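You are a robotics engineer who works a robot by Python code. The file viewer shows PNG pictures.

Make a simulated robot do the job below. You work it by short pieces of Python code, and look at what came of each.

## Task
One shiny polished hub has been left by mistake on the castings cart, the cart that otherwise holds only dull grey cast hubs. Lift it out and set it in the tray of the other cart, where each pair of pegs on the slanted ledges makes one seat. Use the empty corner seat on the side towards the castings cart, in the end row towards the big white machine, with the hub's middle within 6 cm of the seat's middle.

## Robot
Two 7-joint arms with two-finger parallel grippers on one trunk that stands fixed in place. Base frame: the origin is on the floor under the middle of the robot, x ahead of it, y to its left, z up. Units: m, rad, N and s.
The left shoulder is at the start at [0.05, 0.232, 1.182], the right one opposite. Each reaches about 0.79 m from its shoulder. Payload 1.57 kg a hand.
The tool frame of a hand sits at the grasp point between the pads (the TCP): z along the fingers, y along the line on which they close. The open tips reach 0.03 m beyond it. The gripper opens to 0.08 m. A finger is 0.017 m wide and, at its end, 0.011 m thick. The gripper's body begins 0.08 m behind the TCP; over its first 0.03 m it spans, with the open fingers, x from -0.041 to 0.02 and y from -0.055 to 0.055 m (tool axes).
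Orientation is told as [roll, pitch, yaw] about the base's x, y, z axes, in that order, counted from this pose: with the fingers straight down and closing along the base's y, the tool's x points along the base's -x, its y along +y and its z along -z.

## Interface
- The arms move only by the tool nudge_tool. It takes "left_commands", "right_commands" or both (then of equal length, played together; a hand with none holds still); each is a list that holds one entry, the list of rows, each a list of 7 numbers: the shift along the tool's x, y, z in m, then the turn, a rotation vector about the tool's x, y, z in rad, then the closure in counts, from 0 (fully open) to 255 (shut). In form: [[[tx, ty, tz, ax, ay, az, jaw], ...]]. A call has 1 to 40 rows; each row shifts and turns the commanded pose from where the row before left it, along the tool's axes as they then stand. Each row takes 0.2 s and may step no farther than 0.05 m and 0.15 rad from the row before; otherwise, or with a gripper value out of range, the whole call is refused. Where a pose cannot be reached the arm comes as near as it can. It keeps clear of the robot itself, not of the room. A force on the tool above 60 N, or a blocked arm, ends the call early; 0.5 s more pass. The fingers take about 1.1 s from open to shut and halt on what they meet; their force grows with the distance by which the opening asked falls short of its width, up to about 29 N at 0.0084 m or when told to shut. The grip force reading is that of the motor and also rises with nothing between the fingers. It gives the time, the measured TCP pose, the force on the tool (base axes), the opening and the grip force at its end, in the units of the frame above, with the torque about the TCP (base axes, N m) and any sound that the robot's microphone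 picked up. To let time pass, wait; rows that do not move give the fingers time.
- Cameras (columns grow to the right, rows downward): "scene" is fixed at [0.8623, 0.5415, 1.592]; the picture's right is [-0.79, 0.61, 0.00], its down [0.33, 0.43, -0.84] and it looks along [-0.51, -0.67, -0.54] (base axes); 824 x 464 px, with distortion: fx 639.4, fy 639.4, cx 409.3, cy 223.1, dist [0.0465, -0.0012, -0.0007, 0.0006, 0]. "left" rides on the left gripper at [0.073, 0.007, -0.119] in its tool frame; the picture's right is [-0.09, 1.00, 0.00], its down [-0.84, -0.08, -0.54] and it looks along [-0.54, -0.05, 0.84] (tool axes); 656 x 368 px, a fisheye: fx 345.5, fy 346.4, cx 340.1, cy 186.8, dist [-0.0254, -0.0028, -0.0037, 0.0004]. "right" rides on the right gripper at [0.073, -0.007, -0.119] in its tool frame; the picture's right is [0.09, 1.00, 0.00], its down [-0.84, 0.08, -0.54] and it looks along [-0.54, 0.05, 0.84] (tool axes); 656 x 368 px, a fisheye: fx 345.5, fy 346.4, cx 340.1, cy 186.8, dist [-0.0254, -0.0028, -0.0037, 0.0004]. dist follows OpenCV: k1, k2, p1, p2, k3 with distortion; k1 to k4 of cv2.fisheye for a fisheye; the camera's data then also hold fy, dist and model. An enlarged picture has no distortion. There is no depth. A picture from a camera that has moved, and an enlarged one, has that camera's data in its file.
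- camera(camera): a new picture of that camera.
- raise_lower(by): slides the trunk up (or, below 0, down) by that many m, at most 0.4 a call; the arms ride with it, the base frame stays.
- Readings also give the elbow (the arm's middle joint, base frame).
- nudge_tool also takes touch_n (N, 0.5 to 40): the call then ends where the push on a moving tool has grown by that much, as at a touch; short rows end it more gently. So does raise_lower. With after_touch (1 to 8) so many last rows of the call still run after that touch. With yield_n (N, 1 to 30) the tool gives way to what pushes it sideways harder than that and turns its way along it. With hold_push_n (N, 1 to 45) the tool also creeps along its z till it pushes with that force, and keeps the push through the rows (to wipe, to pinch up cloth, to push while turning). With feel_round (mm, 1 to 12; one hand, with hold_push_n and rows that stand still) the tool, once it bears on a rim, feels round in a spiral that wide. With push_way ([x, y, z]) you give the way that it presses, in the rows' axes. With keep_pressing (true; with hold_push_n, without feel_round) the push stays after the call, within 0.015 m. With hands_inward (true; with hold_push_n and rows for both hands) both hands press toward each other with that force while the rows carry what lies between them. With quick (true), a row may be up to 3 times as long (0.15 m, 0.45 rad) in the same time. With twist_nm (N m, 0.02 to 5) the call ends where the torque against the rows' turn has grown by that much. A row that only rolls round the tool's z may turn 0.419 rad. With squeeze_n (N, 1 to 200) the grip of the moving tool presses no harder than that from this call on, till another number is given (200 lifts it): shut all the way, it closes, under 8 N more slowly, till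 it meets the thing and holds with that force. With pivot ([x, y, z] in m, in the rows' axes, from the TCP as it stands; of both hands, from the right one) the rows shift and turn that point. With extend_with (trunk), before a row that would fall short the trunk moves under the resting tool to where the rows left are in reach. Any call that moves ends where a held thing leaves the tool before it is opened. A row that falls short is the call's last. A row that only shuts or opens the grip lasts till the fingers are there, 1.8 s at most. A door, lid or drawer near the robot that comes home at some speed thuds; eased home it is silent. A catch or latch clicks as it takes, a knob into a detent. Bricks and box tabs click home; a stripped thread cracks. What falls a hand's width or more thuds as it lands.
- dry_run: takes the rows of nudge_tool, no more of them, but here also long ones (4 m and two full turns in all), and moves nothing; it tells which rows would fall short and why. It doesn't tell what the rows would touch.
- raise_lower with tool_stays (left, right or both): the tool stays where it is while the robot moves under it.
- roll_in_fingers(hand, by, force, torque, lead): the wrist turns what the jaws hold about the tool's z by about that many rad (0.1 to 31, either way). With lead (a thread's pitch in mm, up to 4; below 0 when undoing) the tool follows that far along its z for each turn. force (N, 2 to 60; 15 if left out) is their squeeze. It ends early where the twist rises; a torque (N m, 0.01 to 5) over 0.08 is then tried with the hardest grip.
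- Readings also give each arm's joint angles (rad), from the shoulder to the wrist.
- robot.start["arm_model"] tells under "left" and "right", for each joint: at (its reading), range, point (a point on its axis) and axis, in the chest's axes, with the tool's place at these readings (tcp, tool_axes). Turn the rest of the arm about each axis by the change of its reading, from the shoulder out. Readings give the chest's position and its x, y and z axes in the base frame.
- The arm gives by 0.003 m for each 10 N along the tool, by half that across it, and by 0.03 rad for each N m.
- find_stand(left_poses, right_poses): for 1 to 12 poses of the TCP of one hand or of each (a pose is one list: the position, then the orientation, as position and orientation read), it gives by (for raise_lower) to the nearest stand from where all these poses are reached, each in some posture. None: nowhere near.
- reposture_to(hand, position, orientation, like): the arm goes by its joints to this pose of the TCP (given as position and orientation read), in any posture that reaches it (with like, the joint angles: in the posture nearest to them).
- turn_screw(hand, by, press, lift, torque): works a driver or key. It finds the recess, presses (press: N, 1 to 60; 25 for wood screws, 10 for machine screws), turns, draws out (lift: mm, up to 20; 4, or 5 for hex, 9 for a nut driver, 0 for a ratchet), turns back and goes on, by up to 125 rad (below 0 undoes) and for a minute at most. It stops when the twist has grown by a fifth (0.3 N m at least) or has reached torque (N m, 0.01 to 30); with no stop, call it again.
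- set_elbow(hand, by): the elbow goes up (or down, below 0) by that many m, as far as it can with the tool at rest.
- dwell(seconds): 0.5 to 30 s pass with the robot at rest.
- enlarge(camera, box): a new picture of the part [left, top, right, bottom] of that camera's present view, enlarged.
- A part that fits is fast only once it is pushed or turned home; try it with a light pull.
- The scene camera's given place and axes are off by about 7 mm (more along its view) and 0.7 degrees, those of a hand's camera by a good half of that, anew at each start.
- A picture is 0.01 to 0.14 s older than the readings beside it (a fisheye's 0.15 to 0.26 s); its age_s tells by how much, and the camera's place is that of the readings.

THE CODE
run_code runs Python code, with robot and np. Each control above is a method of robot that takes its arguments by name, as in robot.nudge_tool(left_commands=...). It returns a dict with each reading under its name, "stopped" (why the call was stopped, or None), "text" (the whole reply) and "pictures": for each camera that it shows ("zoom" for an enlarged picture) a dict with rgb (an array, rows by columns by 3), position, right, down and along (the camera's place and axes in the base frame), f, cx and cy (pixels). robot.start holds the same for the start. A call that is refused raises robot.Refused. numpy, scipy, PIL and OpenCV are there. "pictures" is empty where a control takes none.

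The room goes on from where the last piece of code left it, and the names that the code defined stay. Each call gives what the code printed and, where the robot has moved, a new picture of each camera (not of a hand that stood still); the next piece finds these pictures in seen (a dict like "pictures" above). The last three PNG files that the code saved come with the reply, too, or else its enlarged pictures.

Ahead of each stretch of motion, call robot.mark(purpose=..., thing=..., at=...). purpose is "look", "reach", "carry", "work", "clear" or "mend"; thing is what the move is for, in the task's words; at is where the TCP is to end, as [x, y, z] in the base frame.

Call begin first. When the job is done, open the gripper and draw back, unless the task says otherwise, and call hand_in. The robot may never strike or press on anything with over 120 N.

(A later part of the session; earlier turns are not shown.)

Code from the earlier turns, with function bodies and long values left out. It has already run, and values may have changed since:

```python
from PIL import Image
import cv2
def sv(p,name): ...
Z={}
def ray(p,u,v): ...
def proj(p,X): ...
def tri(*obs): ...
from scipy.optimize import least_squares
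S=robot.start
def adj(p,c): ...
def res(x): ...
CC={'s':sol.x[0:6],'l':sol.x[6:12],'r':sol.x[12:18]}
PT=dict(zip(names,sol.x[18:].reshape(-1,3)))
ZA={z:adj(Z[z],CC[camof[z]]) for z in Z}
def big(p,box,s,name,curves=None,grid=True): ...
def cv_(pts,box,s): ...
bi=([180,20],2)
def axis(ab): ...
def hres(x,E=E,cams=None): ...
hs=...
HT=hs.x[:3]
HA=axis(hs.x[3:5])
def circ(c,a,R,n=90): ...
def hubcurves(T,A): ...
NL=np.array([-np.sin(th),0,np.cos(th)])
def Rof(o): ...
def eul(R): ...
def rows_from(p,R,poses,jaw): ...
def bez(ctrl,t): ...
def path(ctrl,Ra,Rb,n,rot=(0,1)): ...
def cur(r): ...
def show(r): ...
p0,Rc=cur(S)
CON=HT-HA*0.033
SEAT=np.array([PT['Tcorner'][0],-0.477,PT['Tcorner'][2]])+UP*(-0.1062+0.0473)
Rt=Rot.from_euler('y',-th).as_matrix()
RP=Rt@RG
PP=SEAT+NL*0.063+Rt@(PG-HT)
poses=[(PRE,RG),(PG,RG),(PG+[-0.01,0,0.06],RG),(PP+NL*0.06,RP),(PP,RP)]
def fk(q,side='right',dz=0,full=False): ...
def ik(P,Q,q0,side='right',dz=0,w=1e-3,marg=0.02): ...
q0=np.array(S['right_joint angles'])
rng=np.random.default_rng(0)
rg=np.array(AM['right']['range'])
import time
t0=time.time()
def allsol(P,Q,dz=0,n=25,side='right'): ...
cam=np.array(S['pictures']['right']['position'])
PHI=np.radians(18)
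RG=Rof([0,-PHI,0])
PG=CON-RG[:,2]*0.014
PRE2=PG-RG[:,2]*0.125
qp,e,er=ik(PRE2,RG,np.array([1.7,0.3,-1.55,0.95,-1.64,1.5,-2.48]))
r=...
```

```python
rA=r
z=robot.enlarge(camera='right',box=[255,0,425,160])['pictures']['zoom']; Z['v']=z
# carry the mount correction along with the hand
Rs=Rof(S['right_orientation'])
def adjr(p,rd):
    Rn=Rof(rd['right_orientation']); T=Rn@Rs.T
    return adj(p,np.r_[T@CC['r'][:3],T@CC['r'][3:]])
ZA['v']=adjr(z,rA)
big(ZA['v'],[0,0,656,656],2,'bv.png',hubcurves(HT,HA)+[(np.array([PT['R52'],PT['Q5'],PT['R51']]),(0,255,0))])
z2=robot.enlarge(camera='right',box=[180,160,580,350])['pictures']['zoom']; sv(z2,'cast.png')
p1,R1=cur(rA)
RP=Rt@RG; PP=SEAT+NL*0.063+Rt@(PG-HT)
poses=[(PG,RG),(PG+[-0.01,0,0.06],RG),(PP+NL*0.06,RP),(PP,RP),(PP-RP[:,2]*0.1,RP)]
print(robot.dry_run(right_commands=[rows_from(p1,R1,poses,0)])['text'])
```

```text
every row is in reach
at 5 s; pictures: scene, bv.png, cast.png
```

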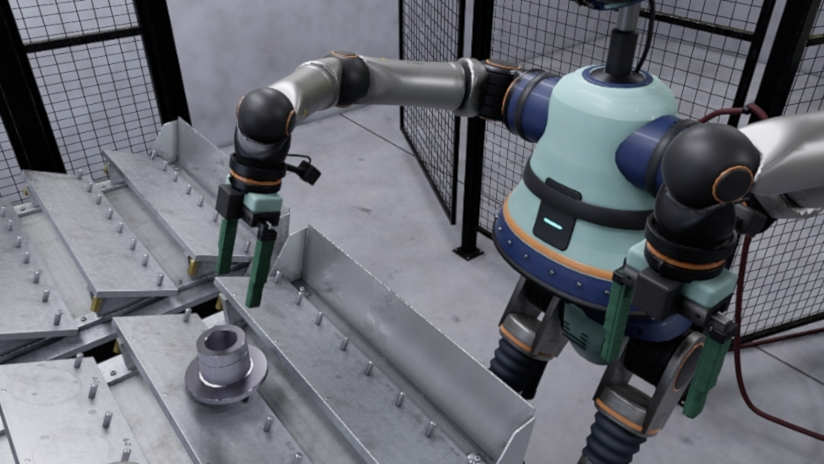

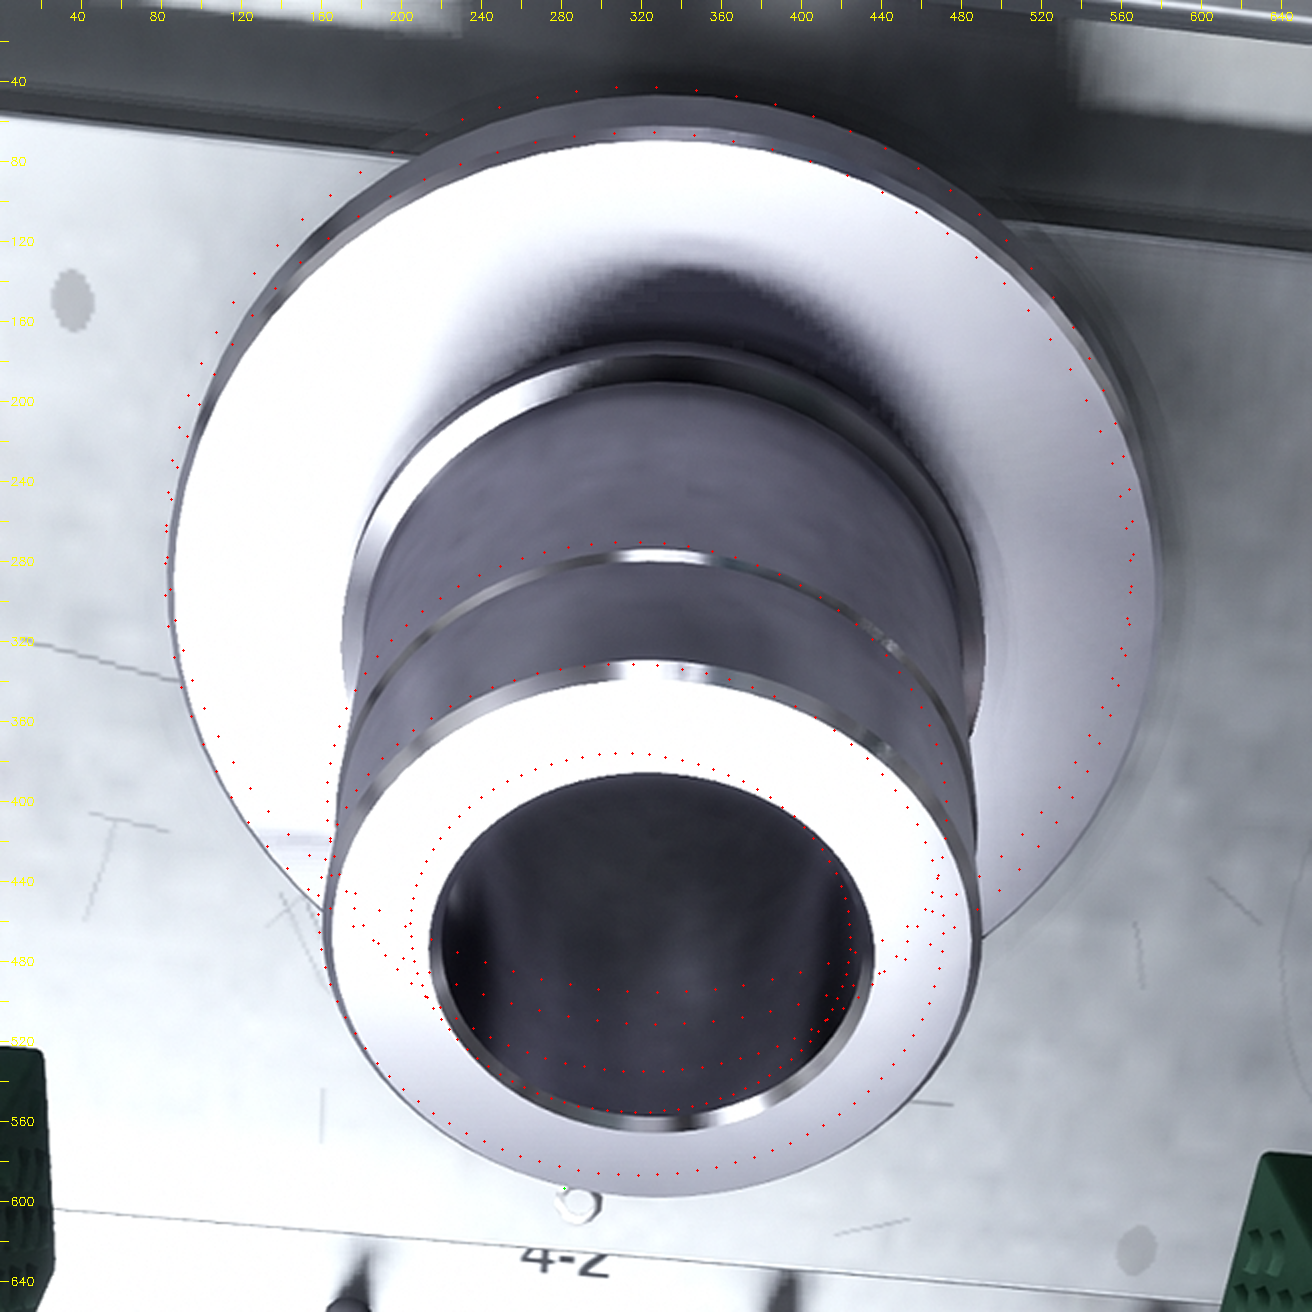

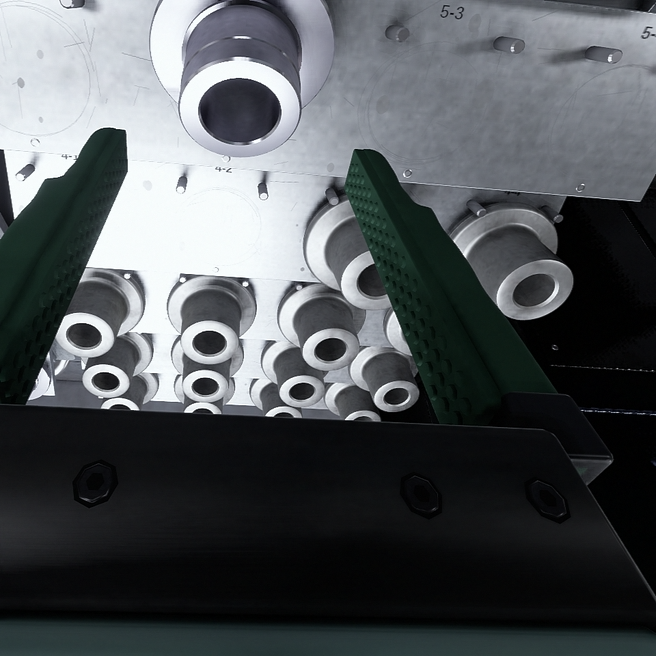

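```python
pr=adjr(rA['pictures']['right'] if 'right' in rA['pictures'] else seen['right'],rA) if False else ZA['v']
print(proj(ZA['v'],np.array([p1+R1@[0.0085,-0.04,0.03],p1+R1@[0.0085,0.04,0.03]])),'seen ~ (21,524),(632,576)')
HT2=HT+[0.0015,0.0013,0]
PG=HT2-HA*0.030-RG[:,2]*0.014
robot.mark(purpose="reach",thing="shiny polished hub",at=[float(a) for a in PG])
ps=path([PRE2,PG-RG[:,2]*0.06,PG],RG,RG,8)
rows=rows_from(PRE2,RG,ps,0)+[[0,0,0,0,0,0,0],[0,0,0,0,0,0,255]]
r=robot.nudge_tool(right_commands=[rows]); show(r); rG=r; print(PG)
```

```text
[[ 18.8619 523.4177]
 [608.744  573.0166]] seen ~ (21,524),(632,576)
stopped None
clock 8.0
right_position [0.6528, -0.1342, 0.9735]
right_orientation [0.0, -0.318, 0.002]
right_force [-0.3, 0.1, -0.2]
right_moment [0.04, 0.11, -0.02]
right_opening 0.0662
right_grip_force 29.1
right_joint angles [1.578, 0.23, -1.611, 0.838, -1.724, 1.29, -2.51]
right_elbow [0.3407, -0.2786, 1.18]
chest position [0.0004, 0.0006, 1.1767]
[ 0.6512 -0.1344  0.9733]
at 8 s; pictures: scene, right
```

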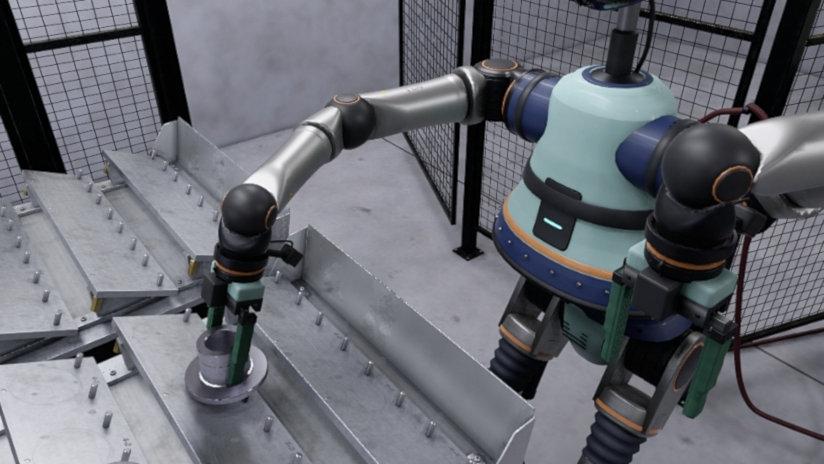

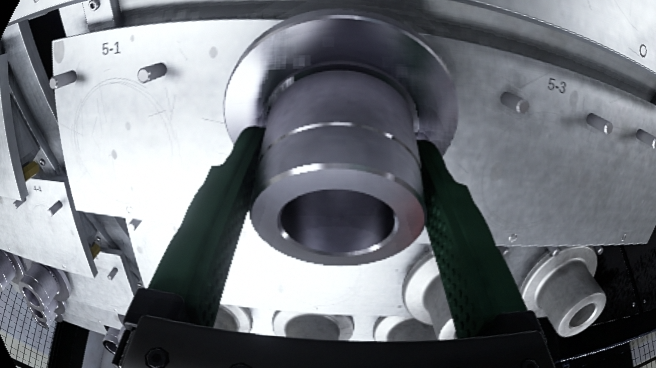

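```python
zg=robot.enlarge(camera='right',box=[200,0,480,280])['pictures']['zoom']; ZA['w']=adjr(zg,rG)
robot.mark(purpose="carry",thing="shiny polished hub",at=[float(a) for a in PP])
PL=PG+[-0.012,-0.008,0.06]
ps=path([PG,PG+[-0.002,0,0.04],PL],RG,RG,6)
r=robot.nudge_tool(right_commands=[rows_from(PG,RG,ps,255)]); show(r); rL=r
zl=robot.enlarge(camera='right',box=[200,0,480,280])['pictures']['zoom']; ZA['x']=adjr(zl,rL)
Image.fromarray(np.hstack([zg['rgb'],zl['rgb']])).save('cmp.png')
z=robot.enlarge(camera='scene',box=[165,270,305,400])['pictures']['zoom']; ZA['y']=adj(z,CC['s']); sv(z,'lift_s.png')
z=robot.enlarge(camera='left',box=[30,225,130,325])['pictures']['zoom']; ZA['z']=adj(z,CC['l']); sv(z,'lift_l.png')
```

```text
stopped None
clock 10.0
right_position [0.64, -0.1436, 1.0338]
right_orientation [0.004, -0.315, -0.001]
right_force [0.1, -0.6, 0.0]
right_moment [0.0, 0.0, 0.01]
right_opening 0.0246
right_grip_force 0.0
right_joint angles [1.682, 0.295, -1.58, 0.935, -1.686, 1.4, -2.491]
right_elbow [0.3345, -0.2971, 1.2111]
chest position [0.0003, 0.0006, 1.1767]
at 10 s; pictures: scene, right, cmp.png, lift_s.png, lift_l.png
```

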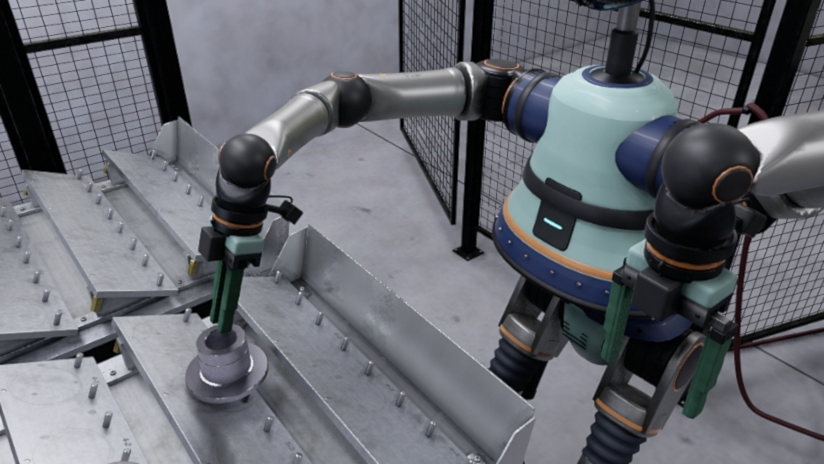

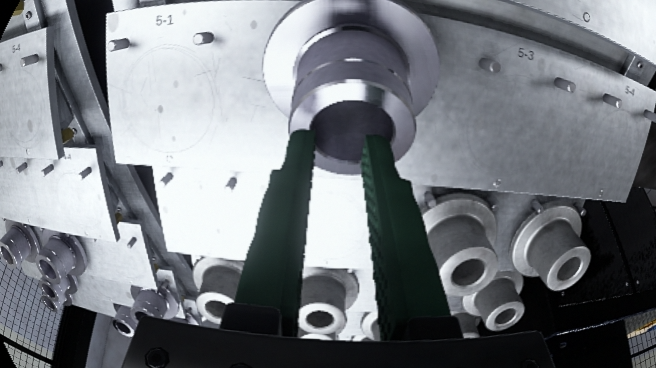

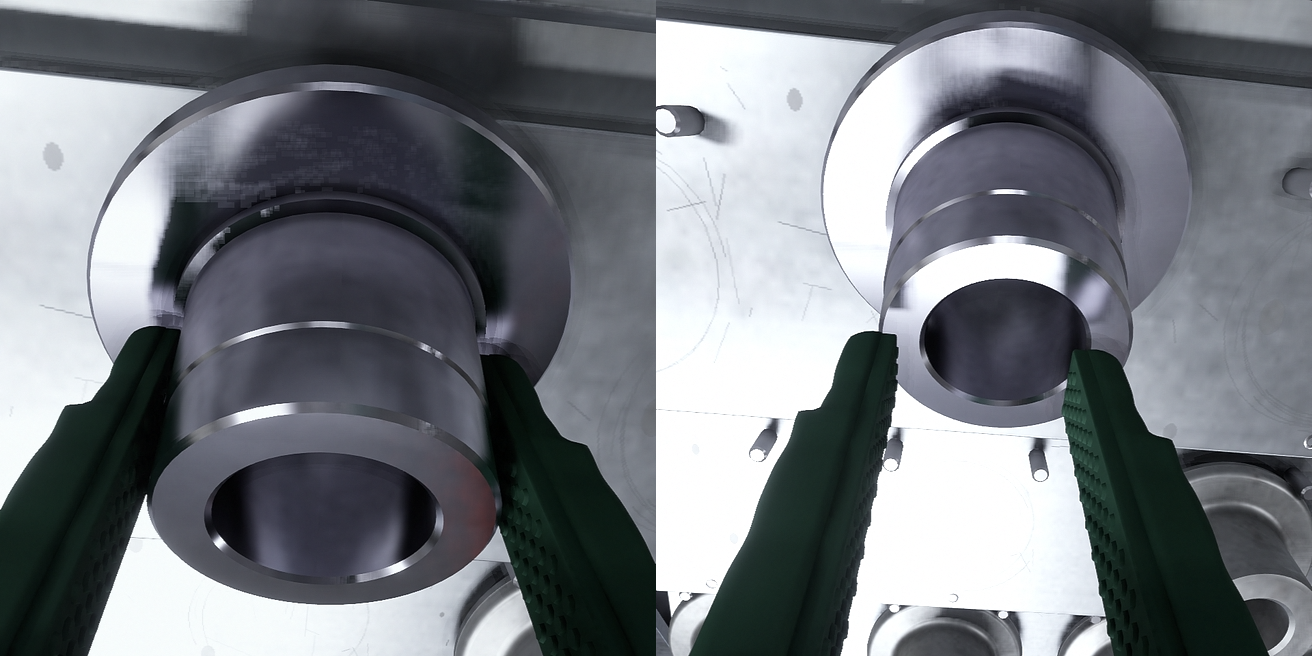

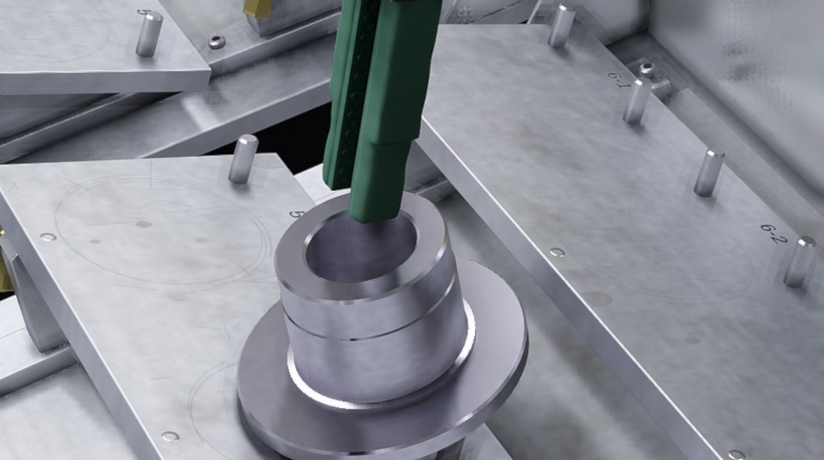

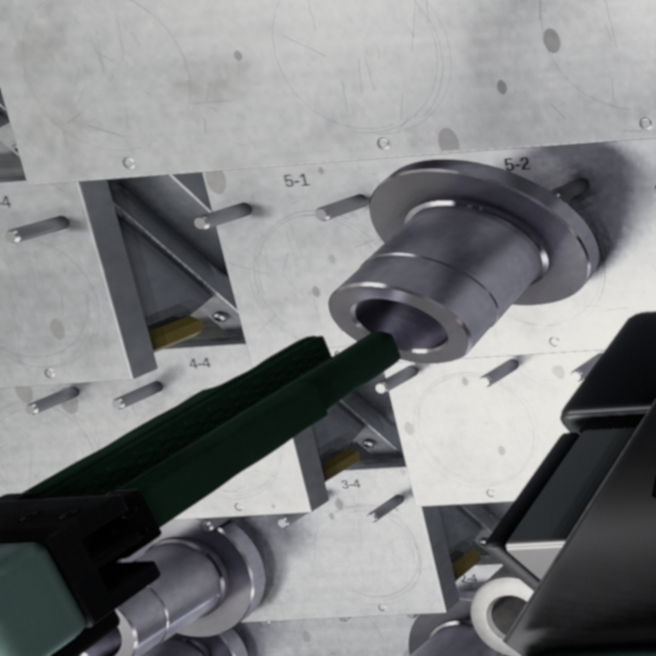

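```python
print(rG['text']); print(rL['text'])
z=robot.enlarge(camera='scene',box=[180,315,275,410])['pictures']['zoom']; ZA['i2']=adj(z,CC['s'])
big(ZA['i2'],[180,20,640,460],2,'bi.png',hubcurves(HT,HA))
z=robot.enlarge(camera='left',box=[50,225,140,315])['pictures']['zoom']; ZA['g2']=adj(z,CC['l'])
big(ZA['g2'],[170,140,570,460],3,'bg.png',hubcurves(HT,HA))
big(ZA['x'],[120,0,580,460],2,'bx.png',hubcurves(HT2,HA))
```

```text
clock: 8.0
left_position: [0.3916, 0.3285, 1.1496]
left_orientation: [0.001, 0.0, 0.0]
left_force: [-0.3, -0.2, 0.0]
left_mean force: [-0.08, 0.12, -0.01]
left_moment: [0.03, 0.0, -0.01]
left_opening: 0.0801
left_grip_force: 0.0
left_joint angles: [-0.319, 2.302, 0.494, 1.765, -0.883, 1.506, -2.67]
left_elbow: [0.1304, 0.4434, 1.3647]
right_position: [0.6528, -0.1342, 0.9735]
right_orientation: [0.0, -0.318, 0.002]
right_force: [-0.3, 0.1, -0.2]
right_mean force: [0.14, -0.03, -0.06]
right_moment: [0.04, 0.11, -0.02]
right_opening: 0.0662
right_grip_force: 29.1
right_joint angles: [1.578, 0.23, -1.611, 0.838, -1.724, 1.29, -2.51]
right_elbow: [0.3407, -0.2786, 1.18]
right joints allow a turn about the tool's z of: [5.585, -0.349]
trunk travel left (down, up): [-0.345, 0.097]
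chest position: [0.0004, 0.0006, 1.1767]
chest axes: [[1.0, 0.0, 0.0], [0.0, 1.0, 0.0], [0.0, 0.0, 1.0]]
clock: 10.0
left_position: [0.3916, 0.3285, 1.1496]
left_orientation: [0.001, 0.0, 0.0]
left_force: [-0.3, 0.5, 0.0]
left_moment: [0.01, -0.01, -0.01]
left_opening: 0.0801
left_grip_force: 0.2
left_joint angles: [-0.319, 2.302, 0.494, 1.765, -0.883, 1.506, -2.67]
left_elbow: [0.1304, 0.4434, 1.3647]
right_position: [0.64, -0.1436, 1.0338]
right_orientation: [0.004, -0.315, -0.001]
right_force: [0.1, -0.6, 0.0]
right_moment: [0.0, 0.0, 0.01]
right_opening: 0.0246
right_grip_force: 0.0
right_joint angles: [1.682, 0.295, -1.58, 0.935, -1.686, 1.4, -2.491]
right_elbow: [0.3345, -0.2971, 1.2111]
right joints allow a turn about the tool's z of: [5.585, -0.524]
trunk travel left (down, up): [-0.345, 0.097]
chest position: [0.0003, 0.0006, 1.1767]
chest axes: [[1.0, 0.0, 0.0001], [0.0, 1.0, 0.0], [-0.0001, 0.0, 1.0]]
at 10 s; pictures: bi.png, bg.png, bx.png
```

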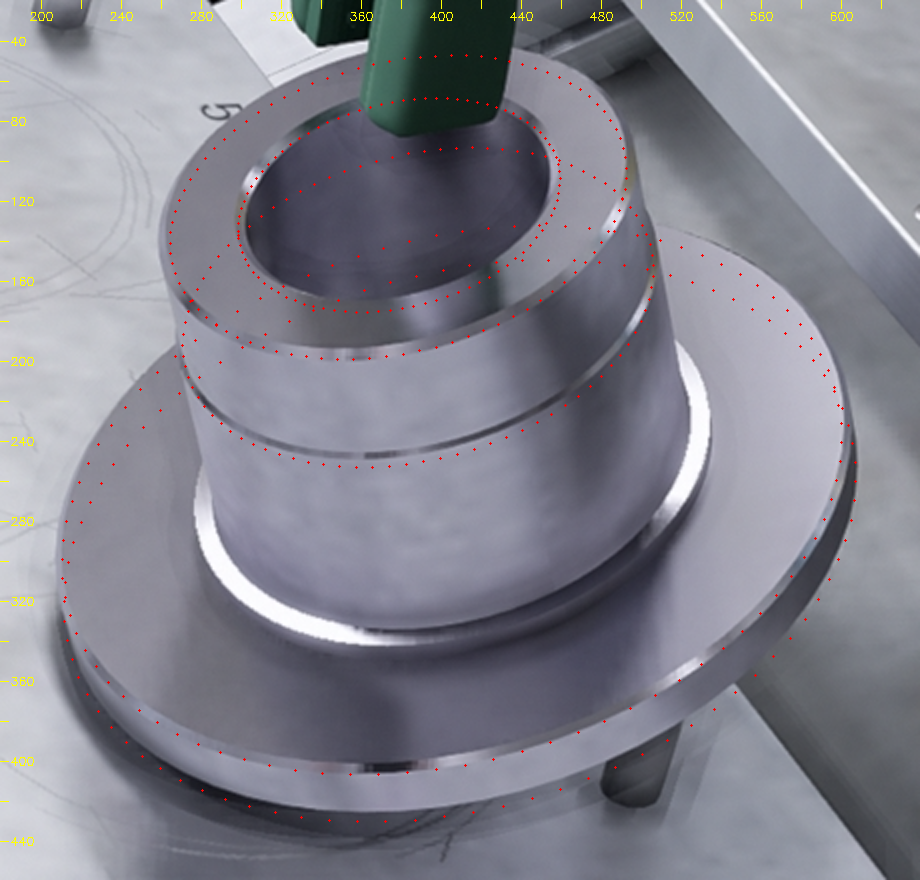

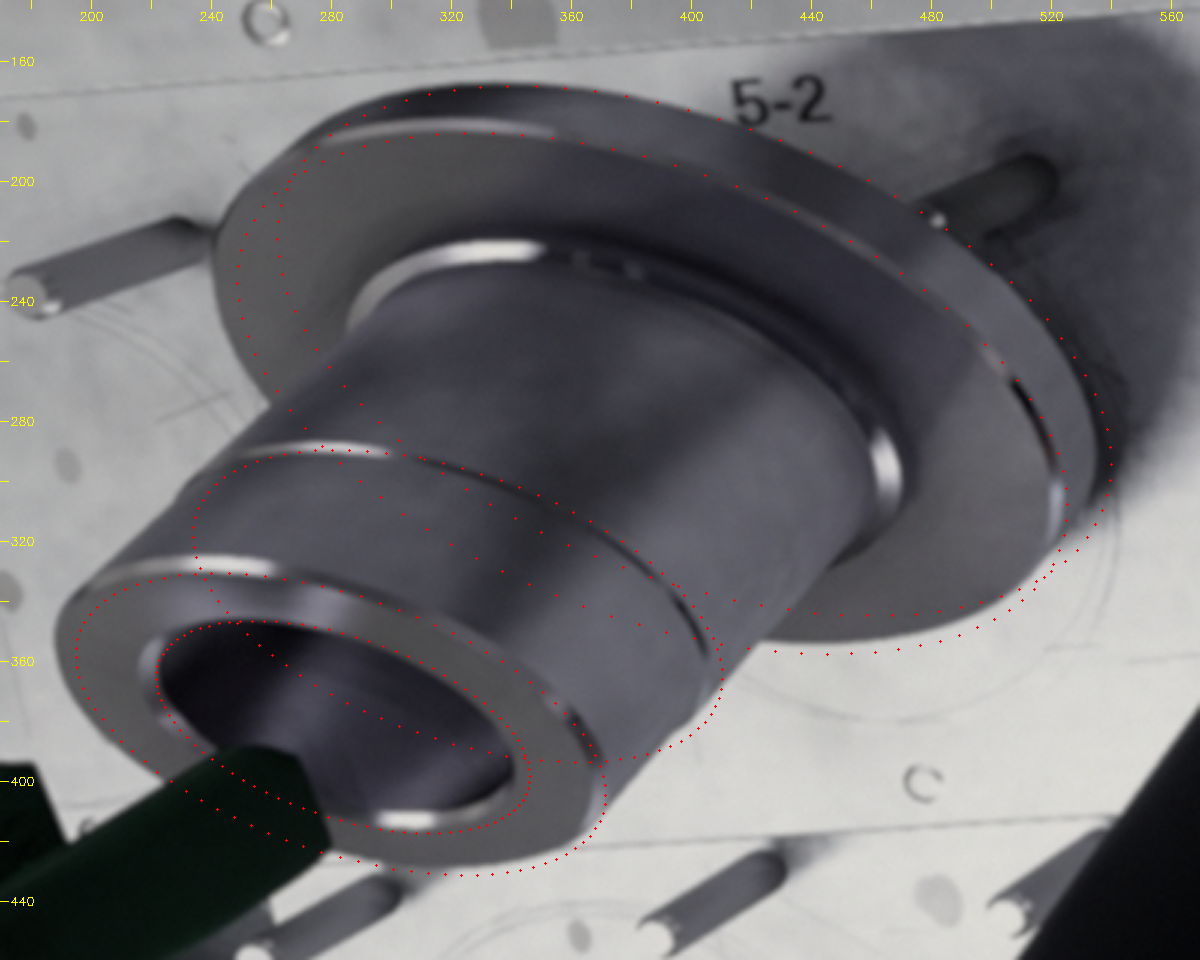

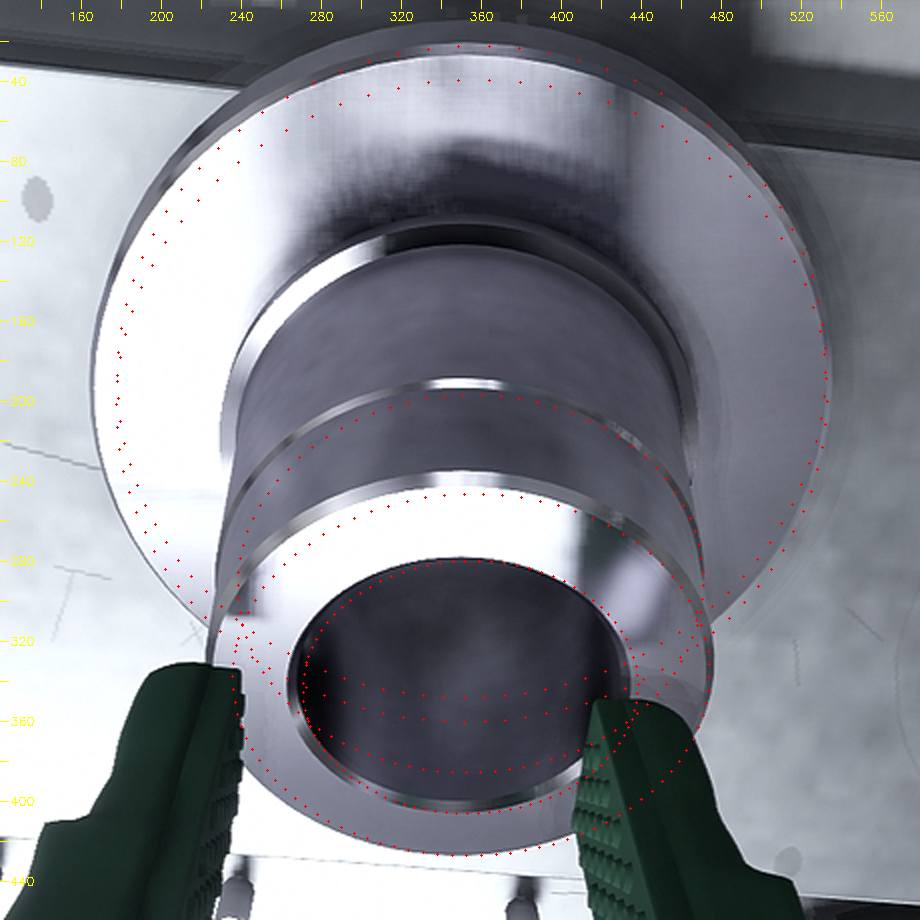

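```python
z=robot.enlarge(camera='right',box=[0,215,95,310])['pictures']['zoom']; ZA['o1']=adjr(z,rL); print({a:(b if a!='rgb' else b.shape) for a,b in z.items()})
S33=SEAT+[3*0.164,-0.1405,0]
big(ZA['o1'],[0,0,656,656],2,'bo.png',hubcurves(S33+NL*0.063,NL))
big(ZA['r'],[0,200,400,656],2,'br.png',hubcurves(S33+NL*0.063,NL))
z=robot.enlarge(camera='right',box=[415,185,595,335])['pictures']['zoom']; ZA['o2']=adjr(z,rL)
S43=SEAT+[2*0.164,0.477,0]
big(ZA['o2'],[0,0,656,656],2,'bo2.png',hubcurves(S43+NL*0.063,NL))
```

```text
{'position': array([ 0.5339, -0.1498,  1.1254]), 'right': array([-0.0897,  0.9957, -0.025 ]), 'down': array([0.6271, 0.0759, 0.7752]), 'along': array([ 0.7737,  0.0539, -0.6312]), 'f': 711.4, 'cx': 1281.3, 'cy': 60.4, 'age_s': 0.173, 'rgb': (656, 656, 3)}
at 10 s; pictures: bo.png, br.png, bo2.png
```

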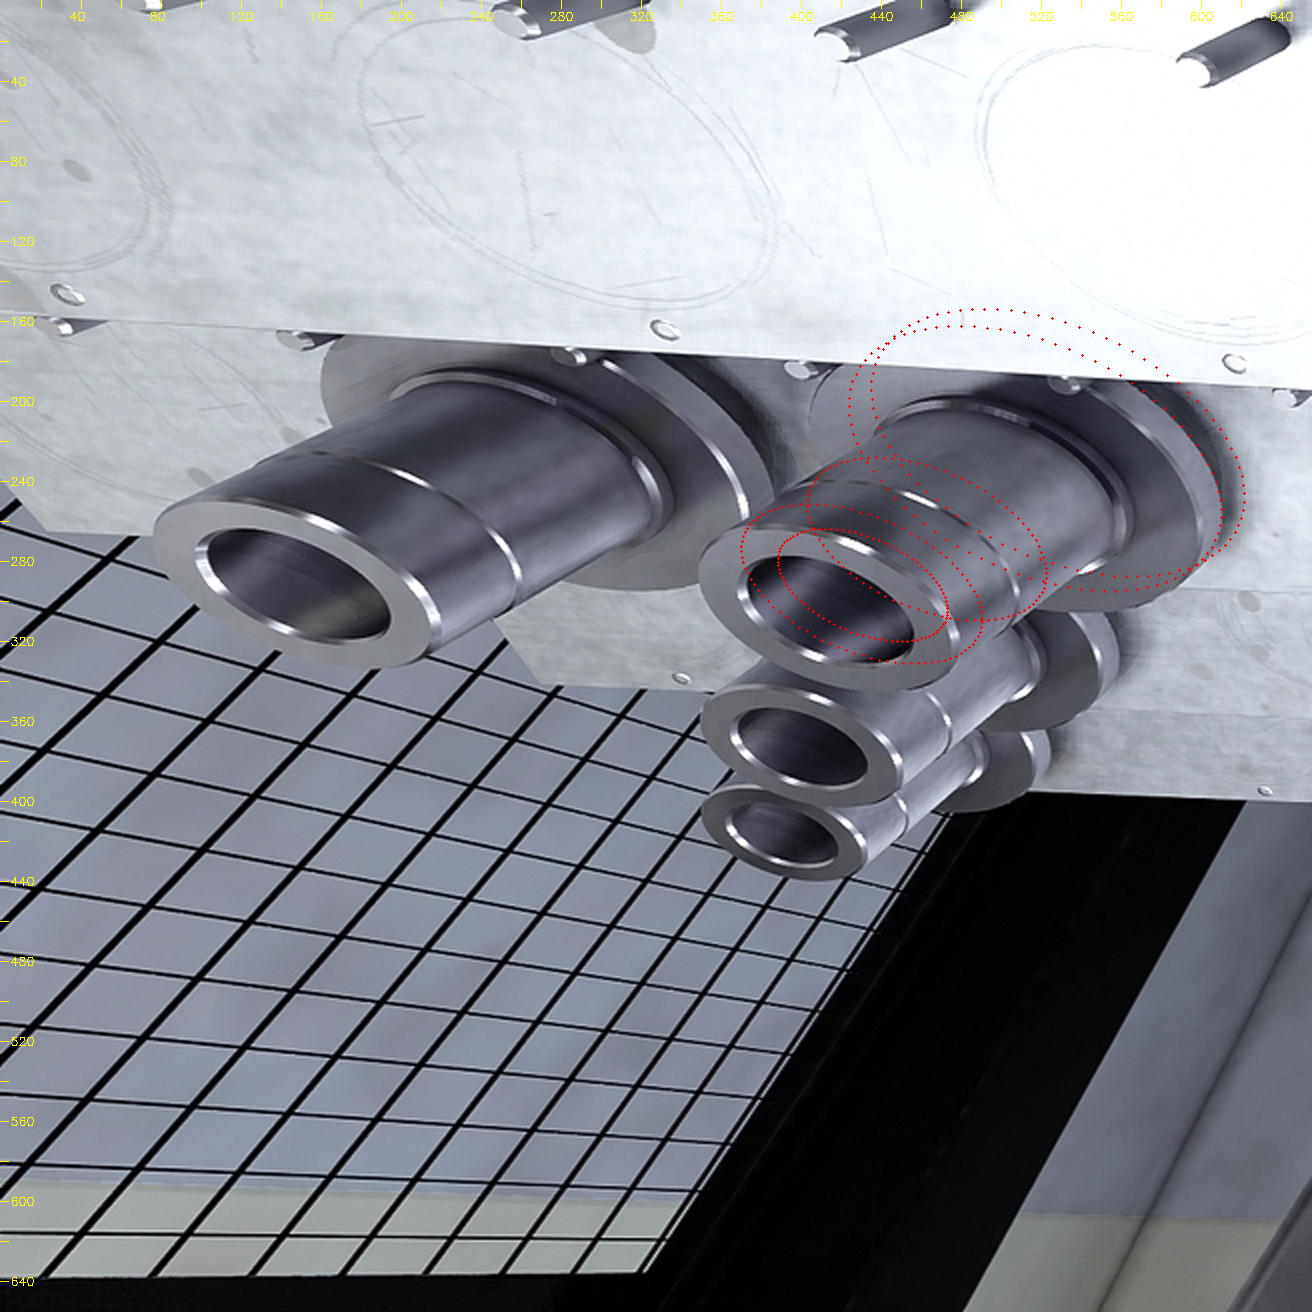

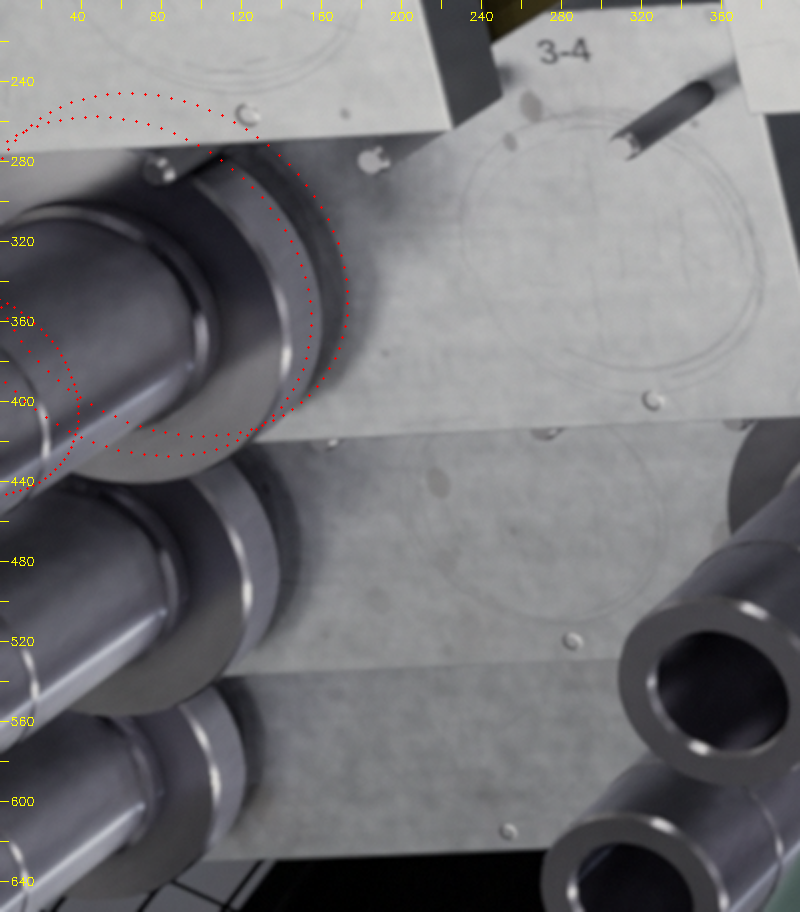

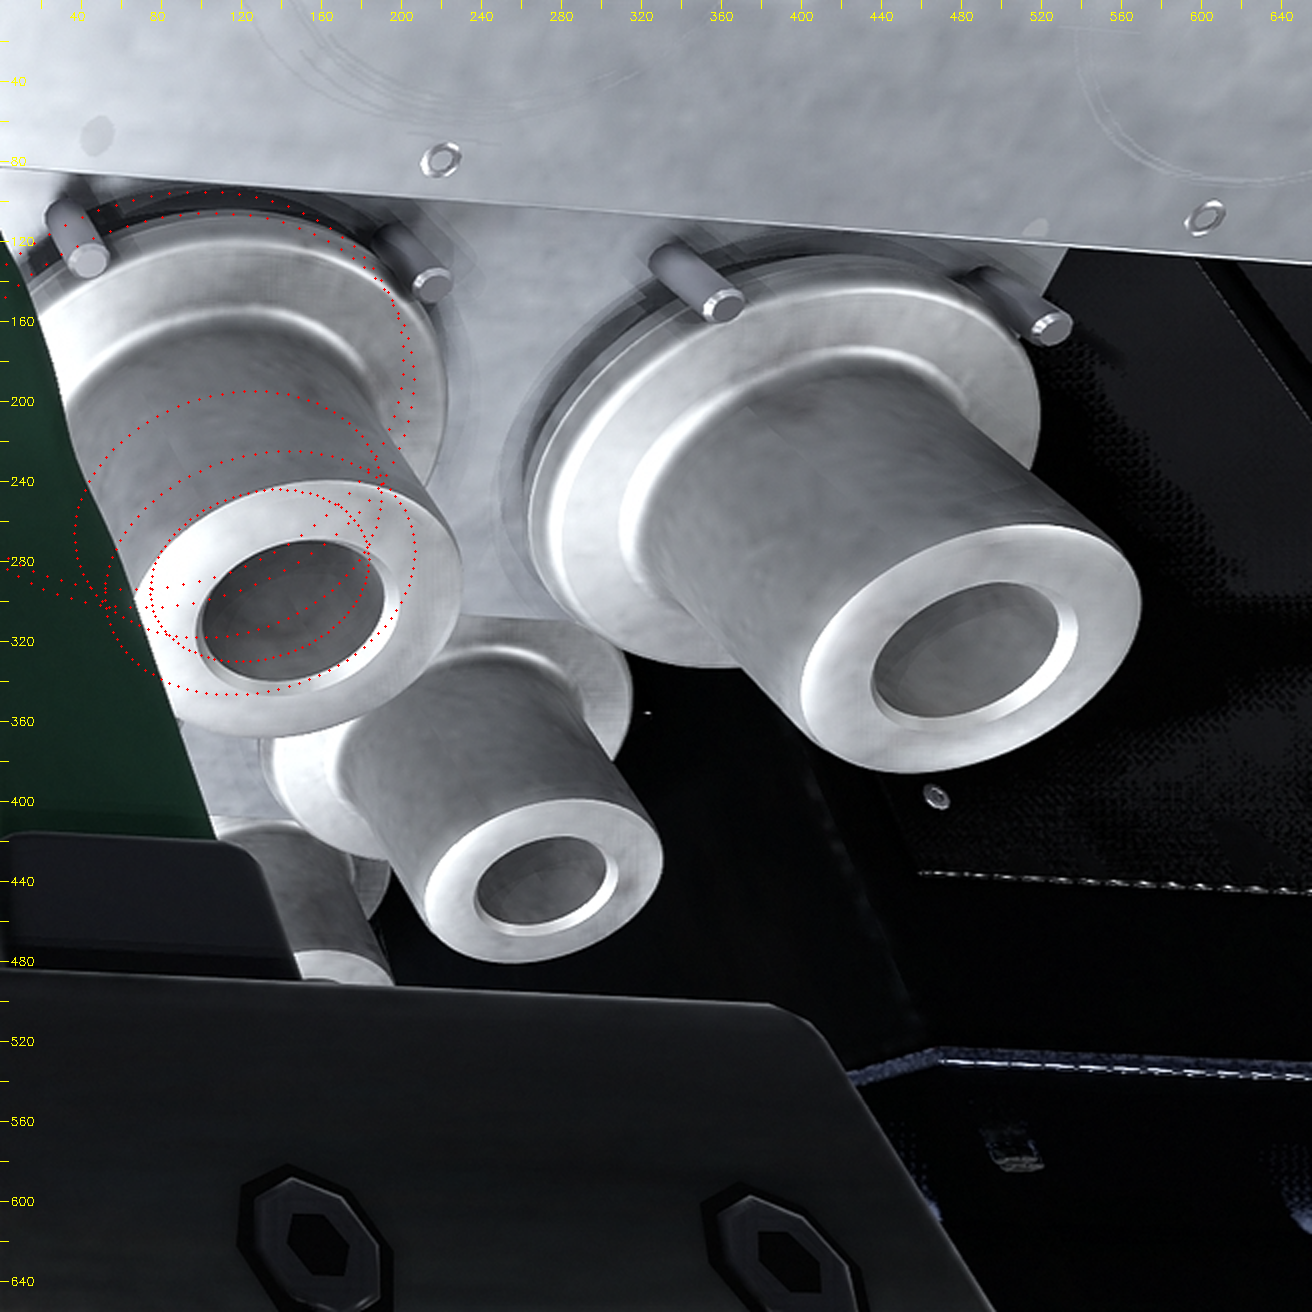

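```python
PG2=PG+[-0.0022,-0.0011,-0.001]
robot.mark(purpose="mend",thing="shiny polished hub",at=[float(a) for a in PG2])
P_up=PG2-RG[:,2]*0.064
ps=path([PL,P_up],RG,RG,4)+path([P_up,PG2],RG,RG,6)
rows=rows_from(PL,RG,ps,0)+[[0,0,0,0,0,0,0],[0,0,0,0,0,0,255]]
r=robot.nudge_tool(right_commands=[rows]); show(r); rG2=r
Pc=PG2.copy()
def brief(r): print(r['clock'],r['stopped'],'p',r['right_position'],'o',r['right_orientation'],'F',r['right_force'],r.get('right_mean force'),'M',r['right_moment'],'op',r['right_opening'],r['right_grip_force'])
def go(poses,jaw=255,still=0,**kw):
    global Pc,Rc
    rows=rows_from(Pc,Rc,poses,jaw)
    rows+=[[0,0,0,0,0,0,rows[-1][6]]]*still
    r=robot.nudge_tool(right_commands=[rows],**kw); Pc,Rc=poses[-1][0].copy(),poses[-1][1].copy(); return r
Rc=RG.copy()
log=[]
if 0.06<r['right_opening']<0.072:
    for dzz in [0.003,0.003,0.003]:
        r=go([(Pc+[0,0,dzz/2],RG),(Pc+[0,0,dzz],RG)],still=2); brief(r); log.append(r)
z=robot.enlarge(camera='scene',box=[180,315,275,410])['pictures']['zoom']; ZA['i3']=adj(z,CC['s'])
big(ZA['i3'],[180,20,640,460],2,'bi.png',hubcurves(HT,HA))
```

```text
stopped None
clock 13.5
right_position [0.6477, -0.137, 0.9716]
right_orientation [-0.003, -0.314, -0.001]
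right_force [-0.1, -2.7, -0.9]
right_moment [0.07, -0.03, 0.09]
right_opening 0.0661
right_grip_force 29.1
right_joint angles [1.58, 0.25, -1.613, 0.874, -1.73, 1.293, -2.489]
right_elbow [0.3392, -0.2872, 1.1774]
chest position [0.0004, 0.0003, 1.1767]
14.4 None p [0.6477, -0.1368, 0.9717] o [-0.003, -0.314, -0.002] F [-3.3, -3.6, -3.7] [-3.9, -3.0, -3.86] M [0.06, -0.14, -0.05] op 0.0661 28.5
15.3 None p [0.6478, -0.1366, 0.9718] o [-0.006, -0.31, -0.003] F [-3.2, -2.2, -8.5] [-2.45, -2.31, -8.59] M [-0.06, -0.15, -0.11] op 0.0661 29.1
16.5 None p [0.6504, -0.1355, 0.9754] o [-0.002, -0.304, 0.0] F [0.5, 0.4, -17.9] [-0.41, 0.15, -16.91] M [0.02, 0.15, -0.02] op 0.0661 28.7
at 16 s; pictures: scene, right, bi.png
```

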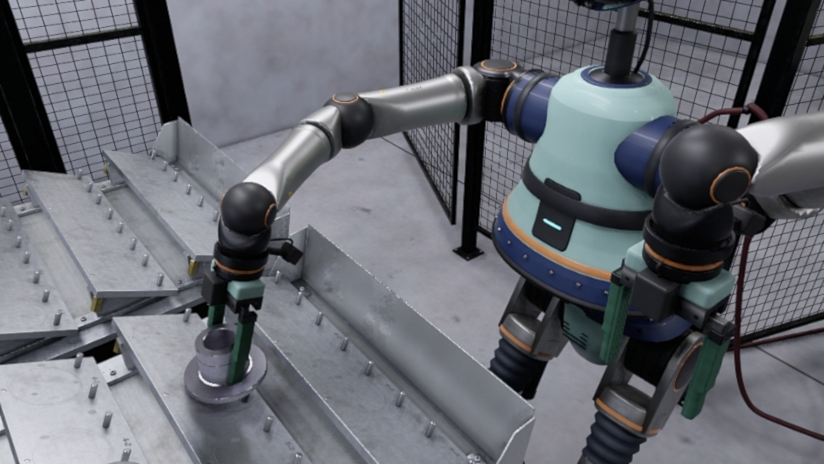

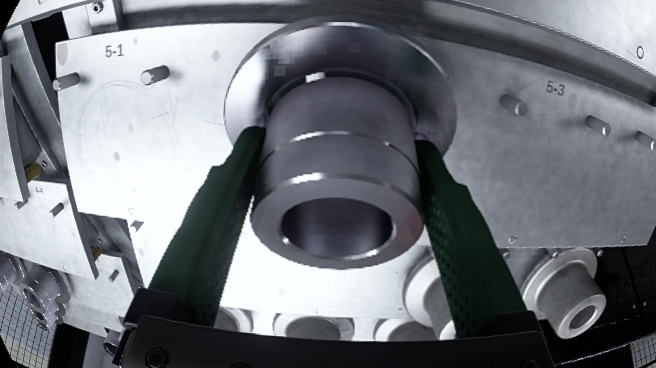

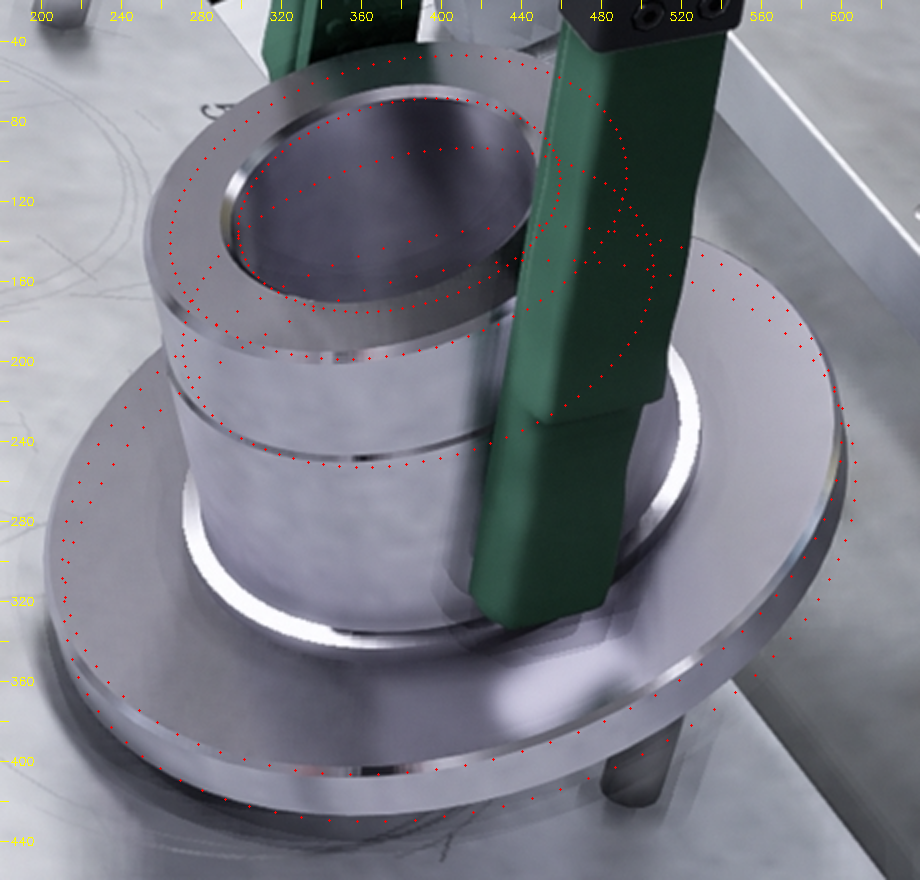

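```python
print([list(l['pictures']) for l in log], list(rG2['pictures']))
BOX=[240,60,440,280]
def grab(): return robot.enlarge(camera='right',box=BOX)['pictures']['zoom']
h1=grab()
r=robot.dwell(seconds=1.5); brief(r); rD=r
h2=grab()
def edgeprof(p):
    g=p['rgb'].astype(float).mean(2); return g[:,300:356].mean(1)
def rims(p):
    e=np.gradient(cv2.GaussianBlur(edgeprof(p)[:,None],(1,5),1)[:,0])
    from scipy.signal import find_peaks
    pk,_=find_peaks(np.abs(e),height=5); out=[]
    for k in pk:
        a,b,c=np.abs(e[k-1:k+2]); out.append(round(float(k+0.5*(a-c)/(a-2*b+c)),1))
    return out
print(h1['f'],h1['cx'],h1['cy']); print(rims(h1)); print(rims(h2))
Image.fromarray(np.hstack([h1['rgb'],h2['rgb']])).save('cmp.png')
if 'right' in rG2['pictures']:
    Image.fromarray(np.hstack([cv2.resize(l['pictures']['right']['rgb'][0:290,240:440],None,fx=2,fy=2,interpolation=cv2.INTER_CUBIC) for l in [rG2]+log])).save('seq.png')
```

```text
[[], [], []] []
18.0 None p [0.6506, -0.1358, 0.9755] o [-0.002, -0.304, 0.0] F [-0.2, 0.0, -16.9] [0.03, 0.21, -17.46] M [-0.03, 0.09, 0.0] op 0.0661 29.3
960.3 328.3 381.7
[36.2, 41.0, 47.8, 66.4, 226.2, 234.9, 343.9, 359.5, 412.6, 617.0]
[36.1, 40.9, 47.7, 66.3, 226.2, 234.8, 343.8, 359.4, 412.4, 617.0]
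at 18 s; pictures: scene, cmp.png
```

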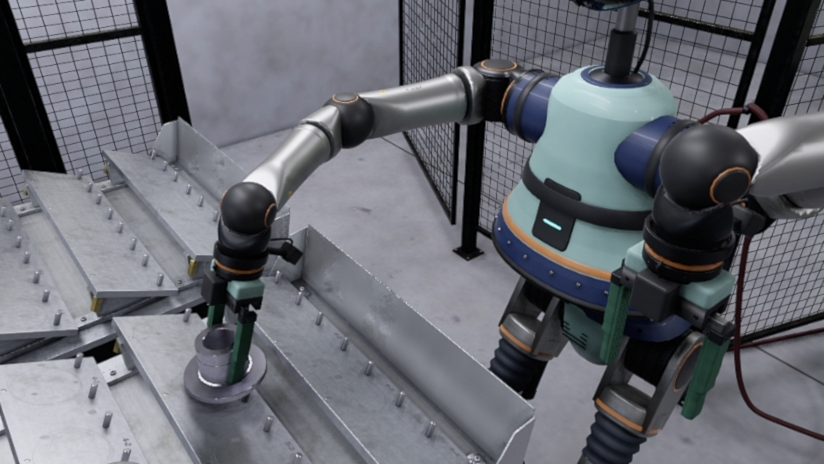

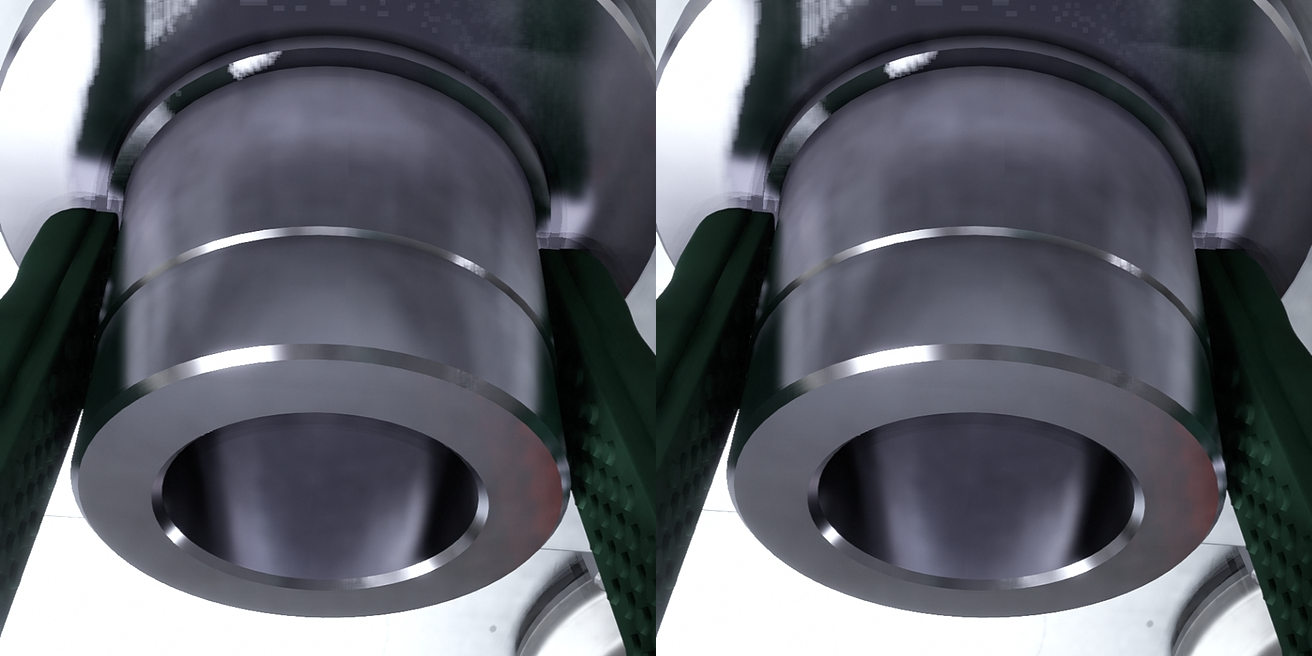

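```python
ZA['h2']=adjr(h2,rD)
E2={'top':[('i3',cv_([(150,240),(185,160),(270,88),(420,42),(350,352),(220,322)],*bi)),('h2',[(78,480),(150,393),(320,359),(480,398),(560,490),(500,580),(330,617),(150,568)])],
'bore':[('i3',cv_([(221,220),(260,145),(340,98),(420,85),(350,303),(260,278)],*bi)),('h2',[(152,495),(320,412),(488,508),(330,590)])],
'step':[('i3',cv_([(185,397),(260,442),(360,457),(470,440)],*bi)),('h2',[(200,247),(320,230),(450,258),(520,305)])],
'fl':[('i3',cv_([(50,560),(85,460),(150,362),(700,242),(790,310),(835,440),(795,560),(680,668),(370,767),(200,735),(85,650)],*bi))],
'flb':[('i3',cv_([(110,720),(230,795),(370,816),(520,795),(700,712),(810,595)],*bi))]}
s2=least_squares(lambda y:hres(np.r_[y,hs.x[5:]],E2),hs.x[:5],loss='soft_l1',f_scale=0.5,x_scale=0.01)
HT3=s2.x[:3];HA3=axis(s2.x[3:5]); print(HT3,HA3,np.sqrt(np.mean(s2.fun**2)))
pm,Rm=cur(rD)
Ht_tool=Rm.T@(HT3-pm); Ha_tool=Rm.T@HA3; print('in tool',Ht_tool,Ha_tool,'cmd-meas',Pc-pm)
big(ZA['h2'],[0,0,656,656],1,'bh2.png',hubcurves(HT3,HA3))
big(ZA['i3'],[180,20,640,460],2,'bi.png',hubcurves(HT3,HA3))
```

```text
[ 0.656  -0.1322  0.9958] [ 0.0054 -0.0005  1.    ] 0.4922436881046318
in tool [-0.0113  0.0036 -0.0178] [-0.3045 -0.0025 -0.9525] cmd-meas [-0.0016  0.0003  0.0058]
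at 18 s; pictures: bh2.png, bi.png
```

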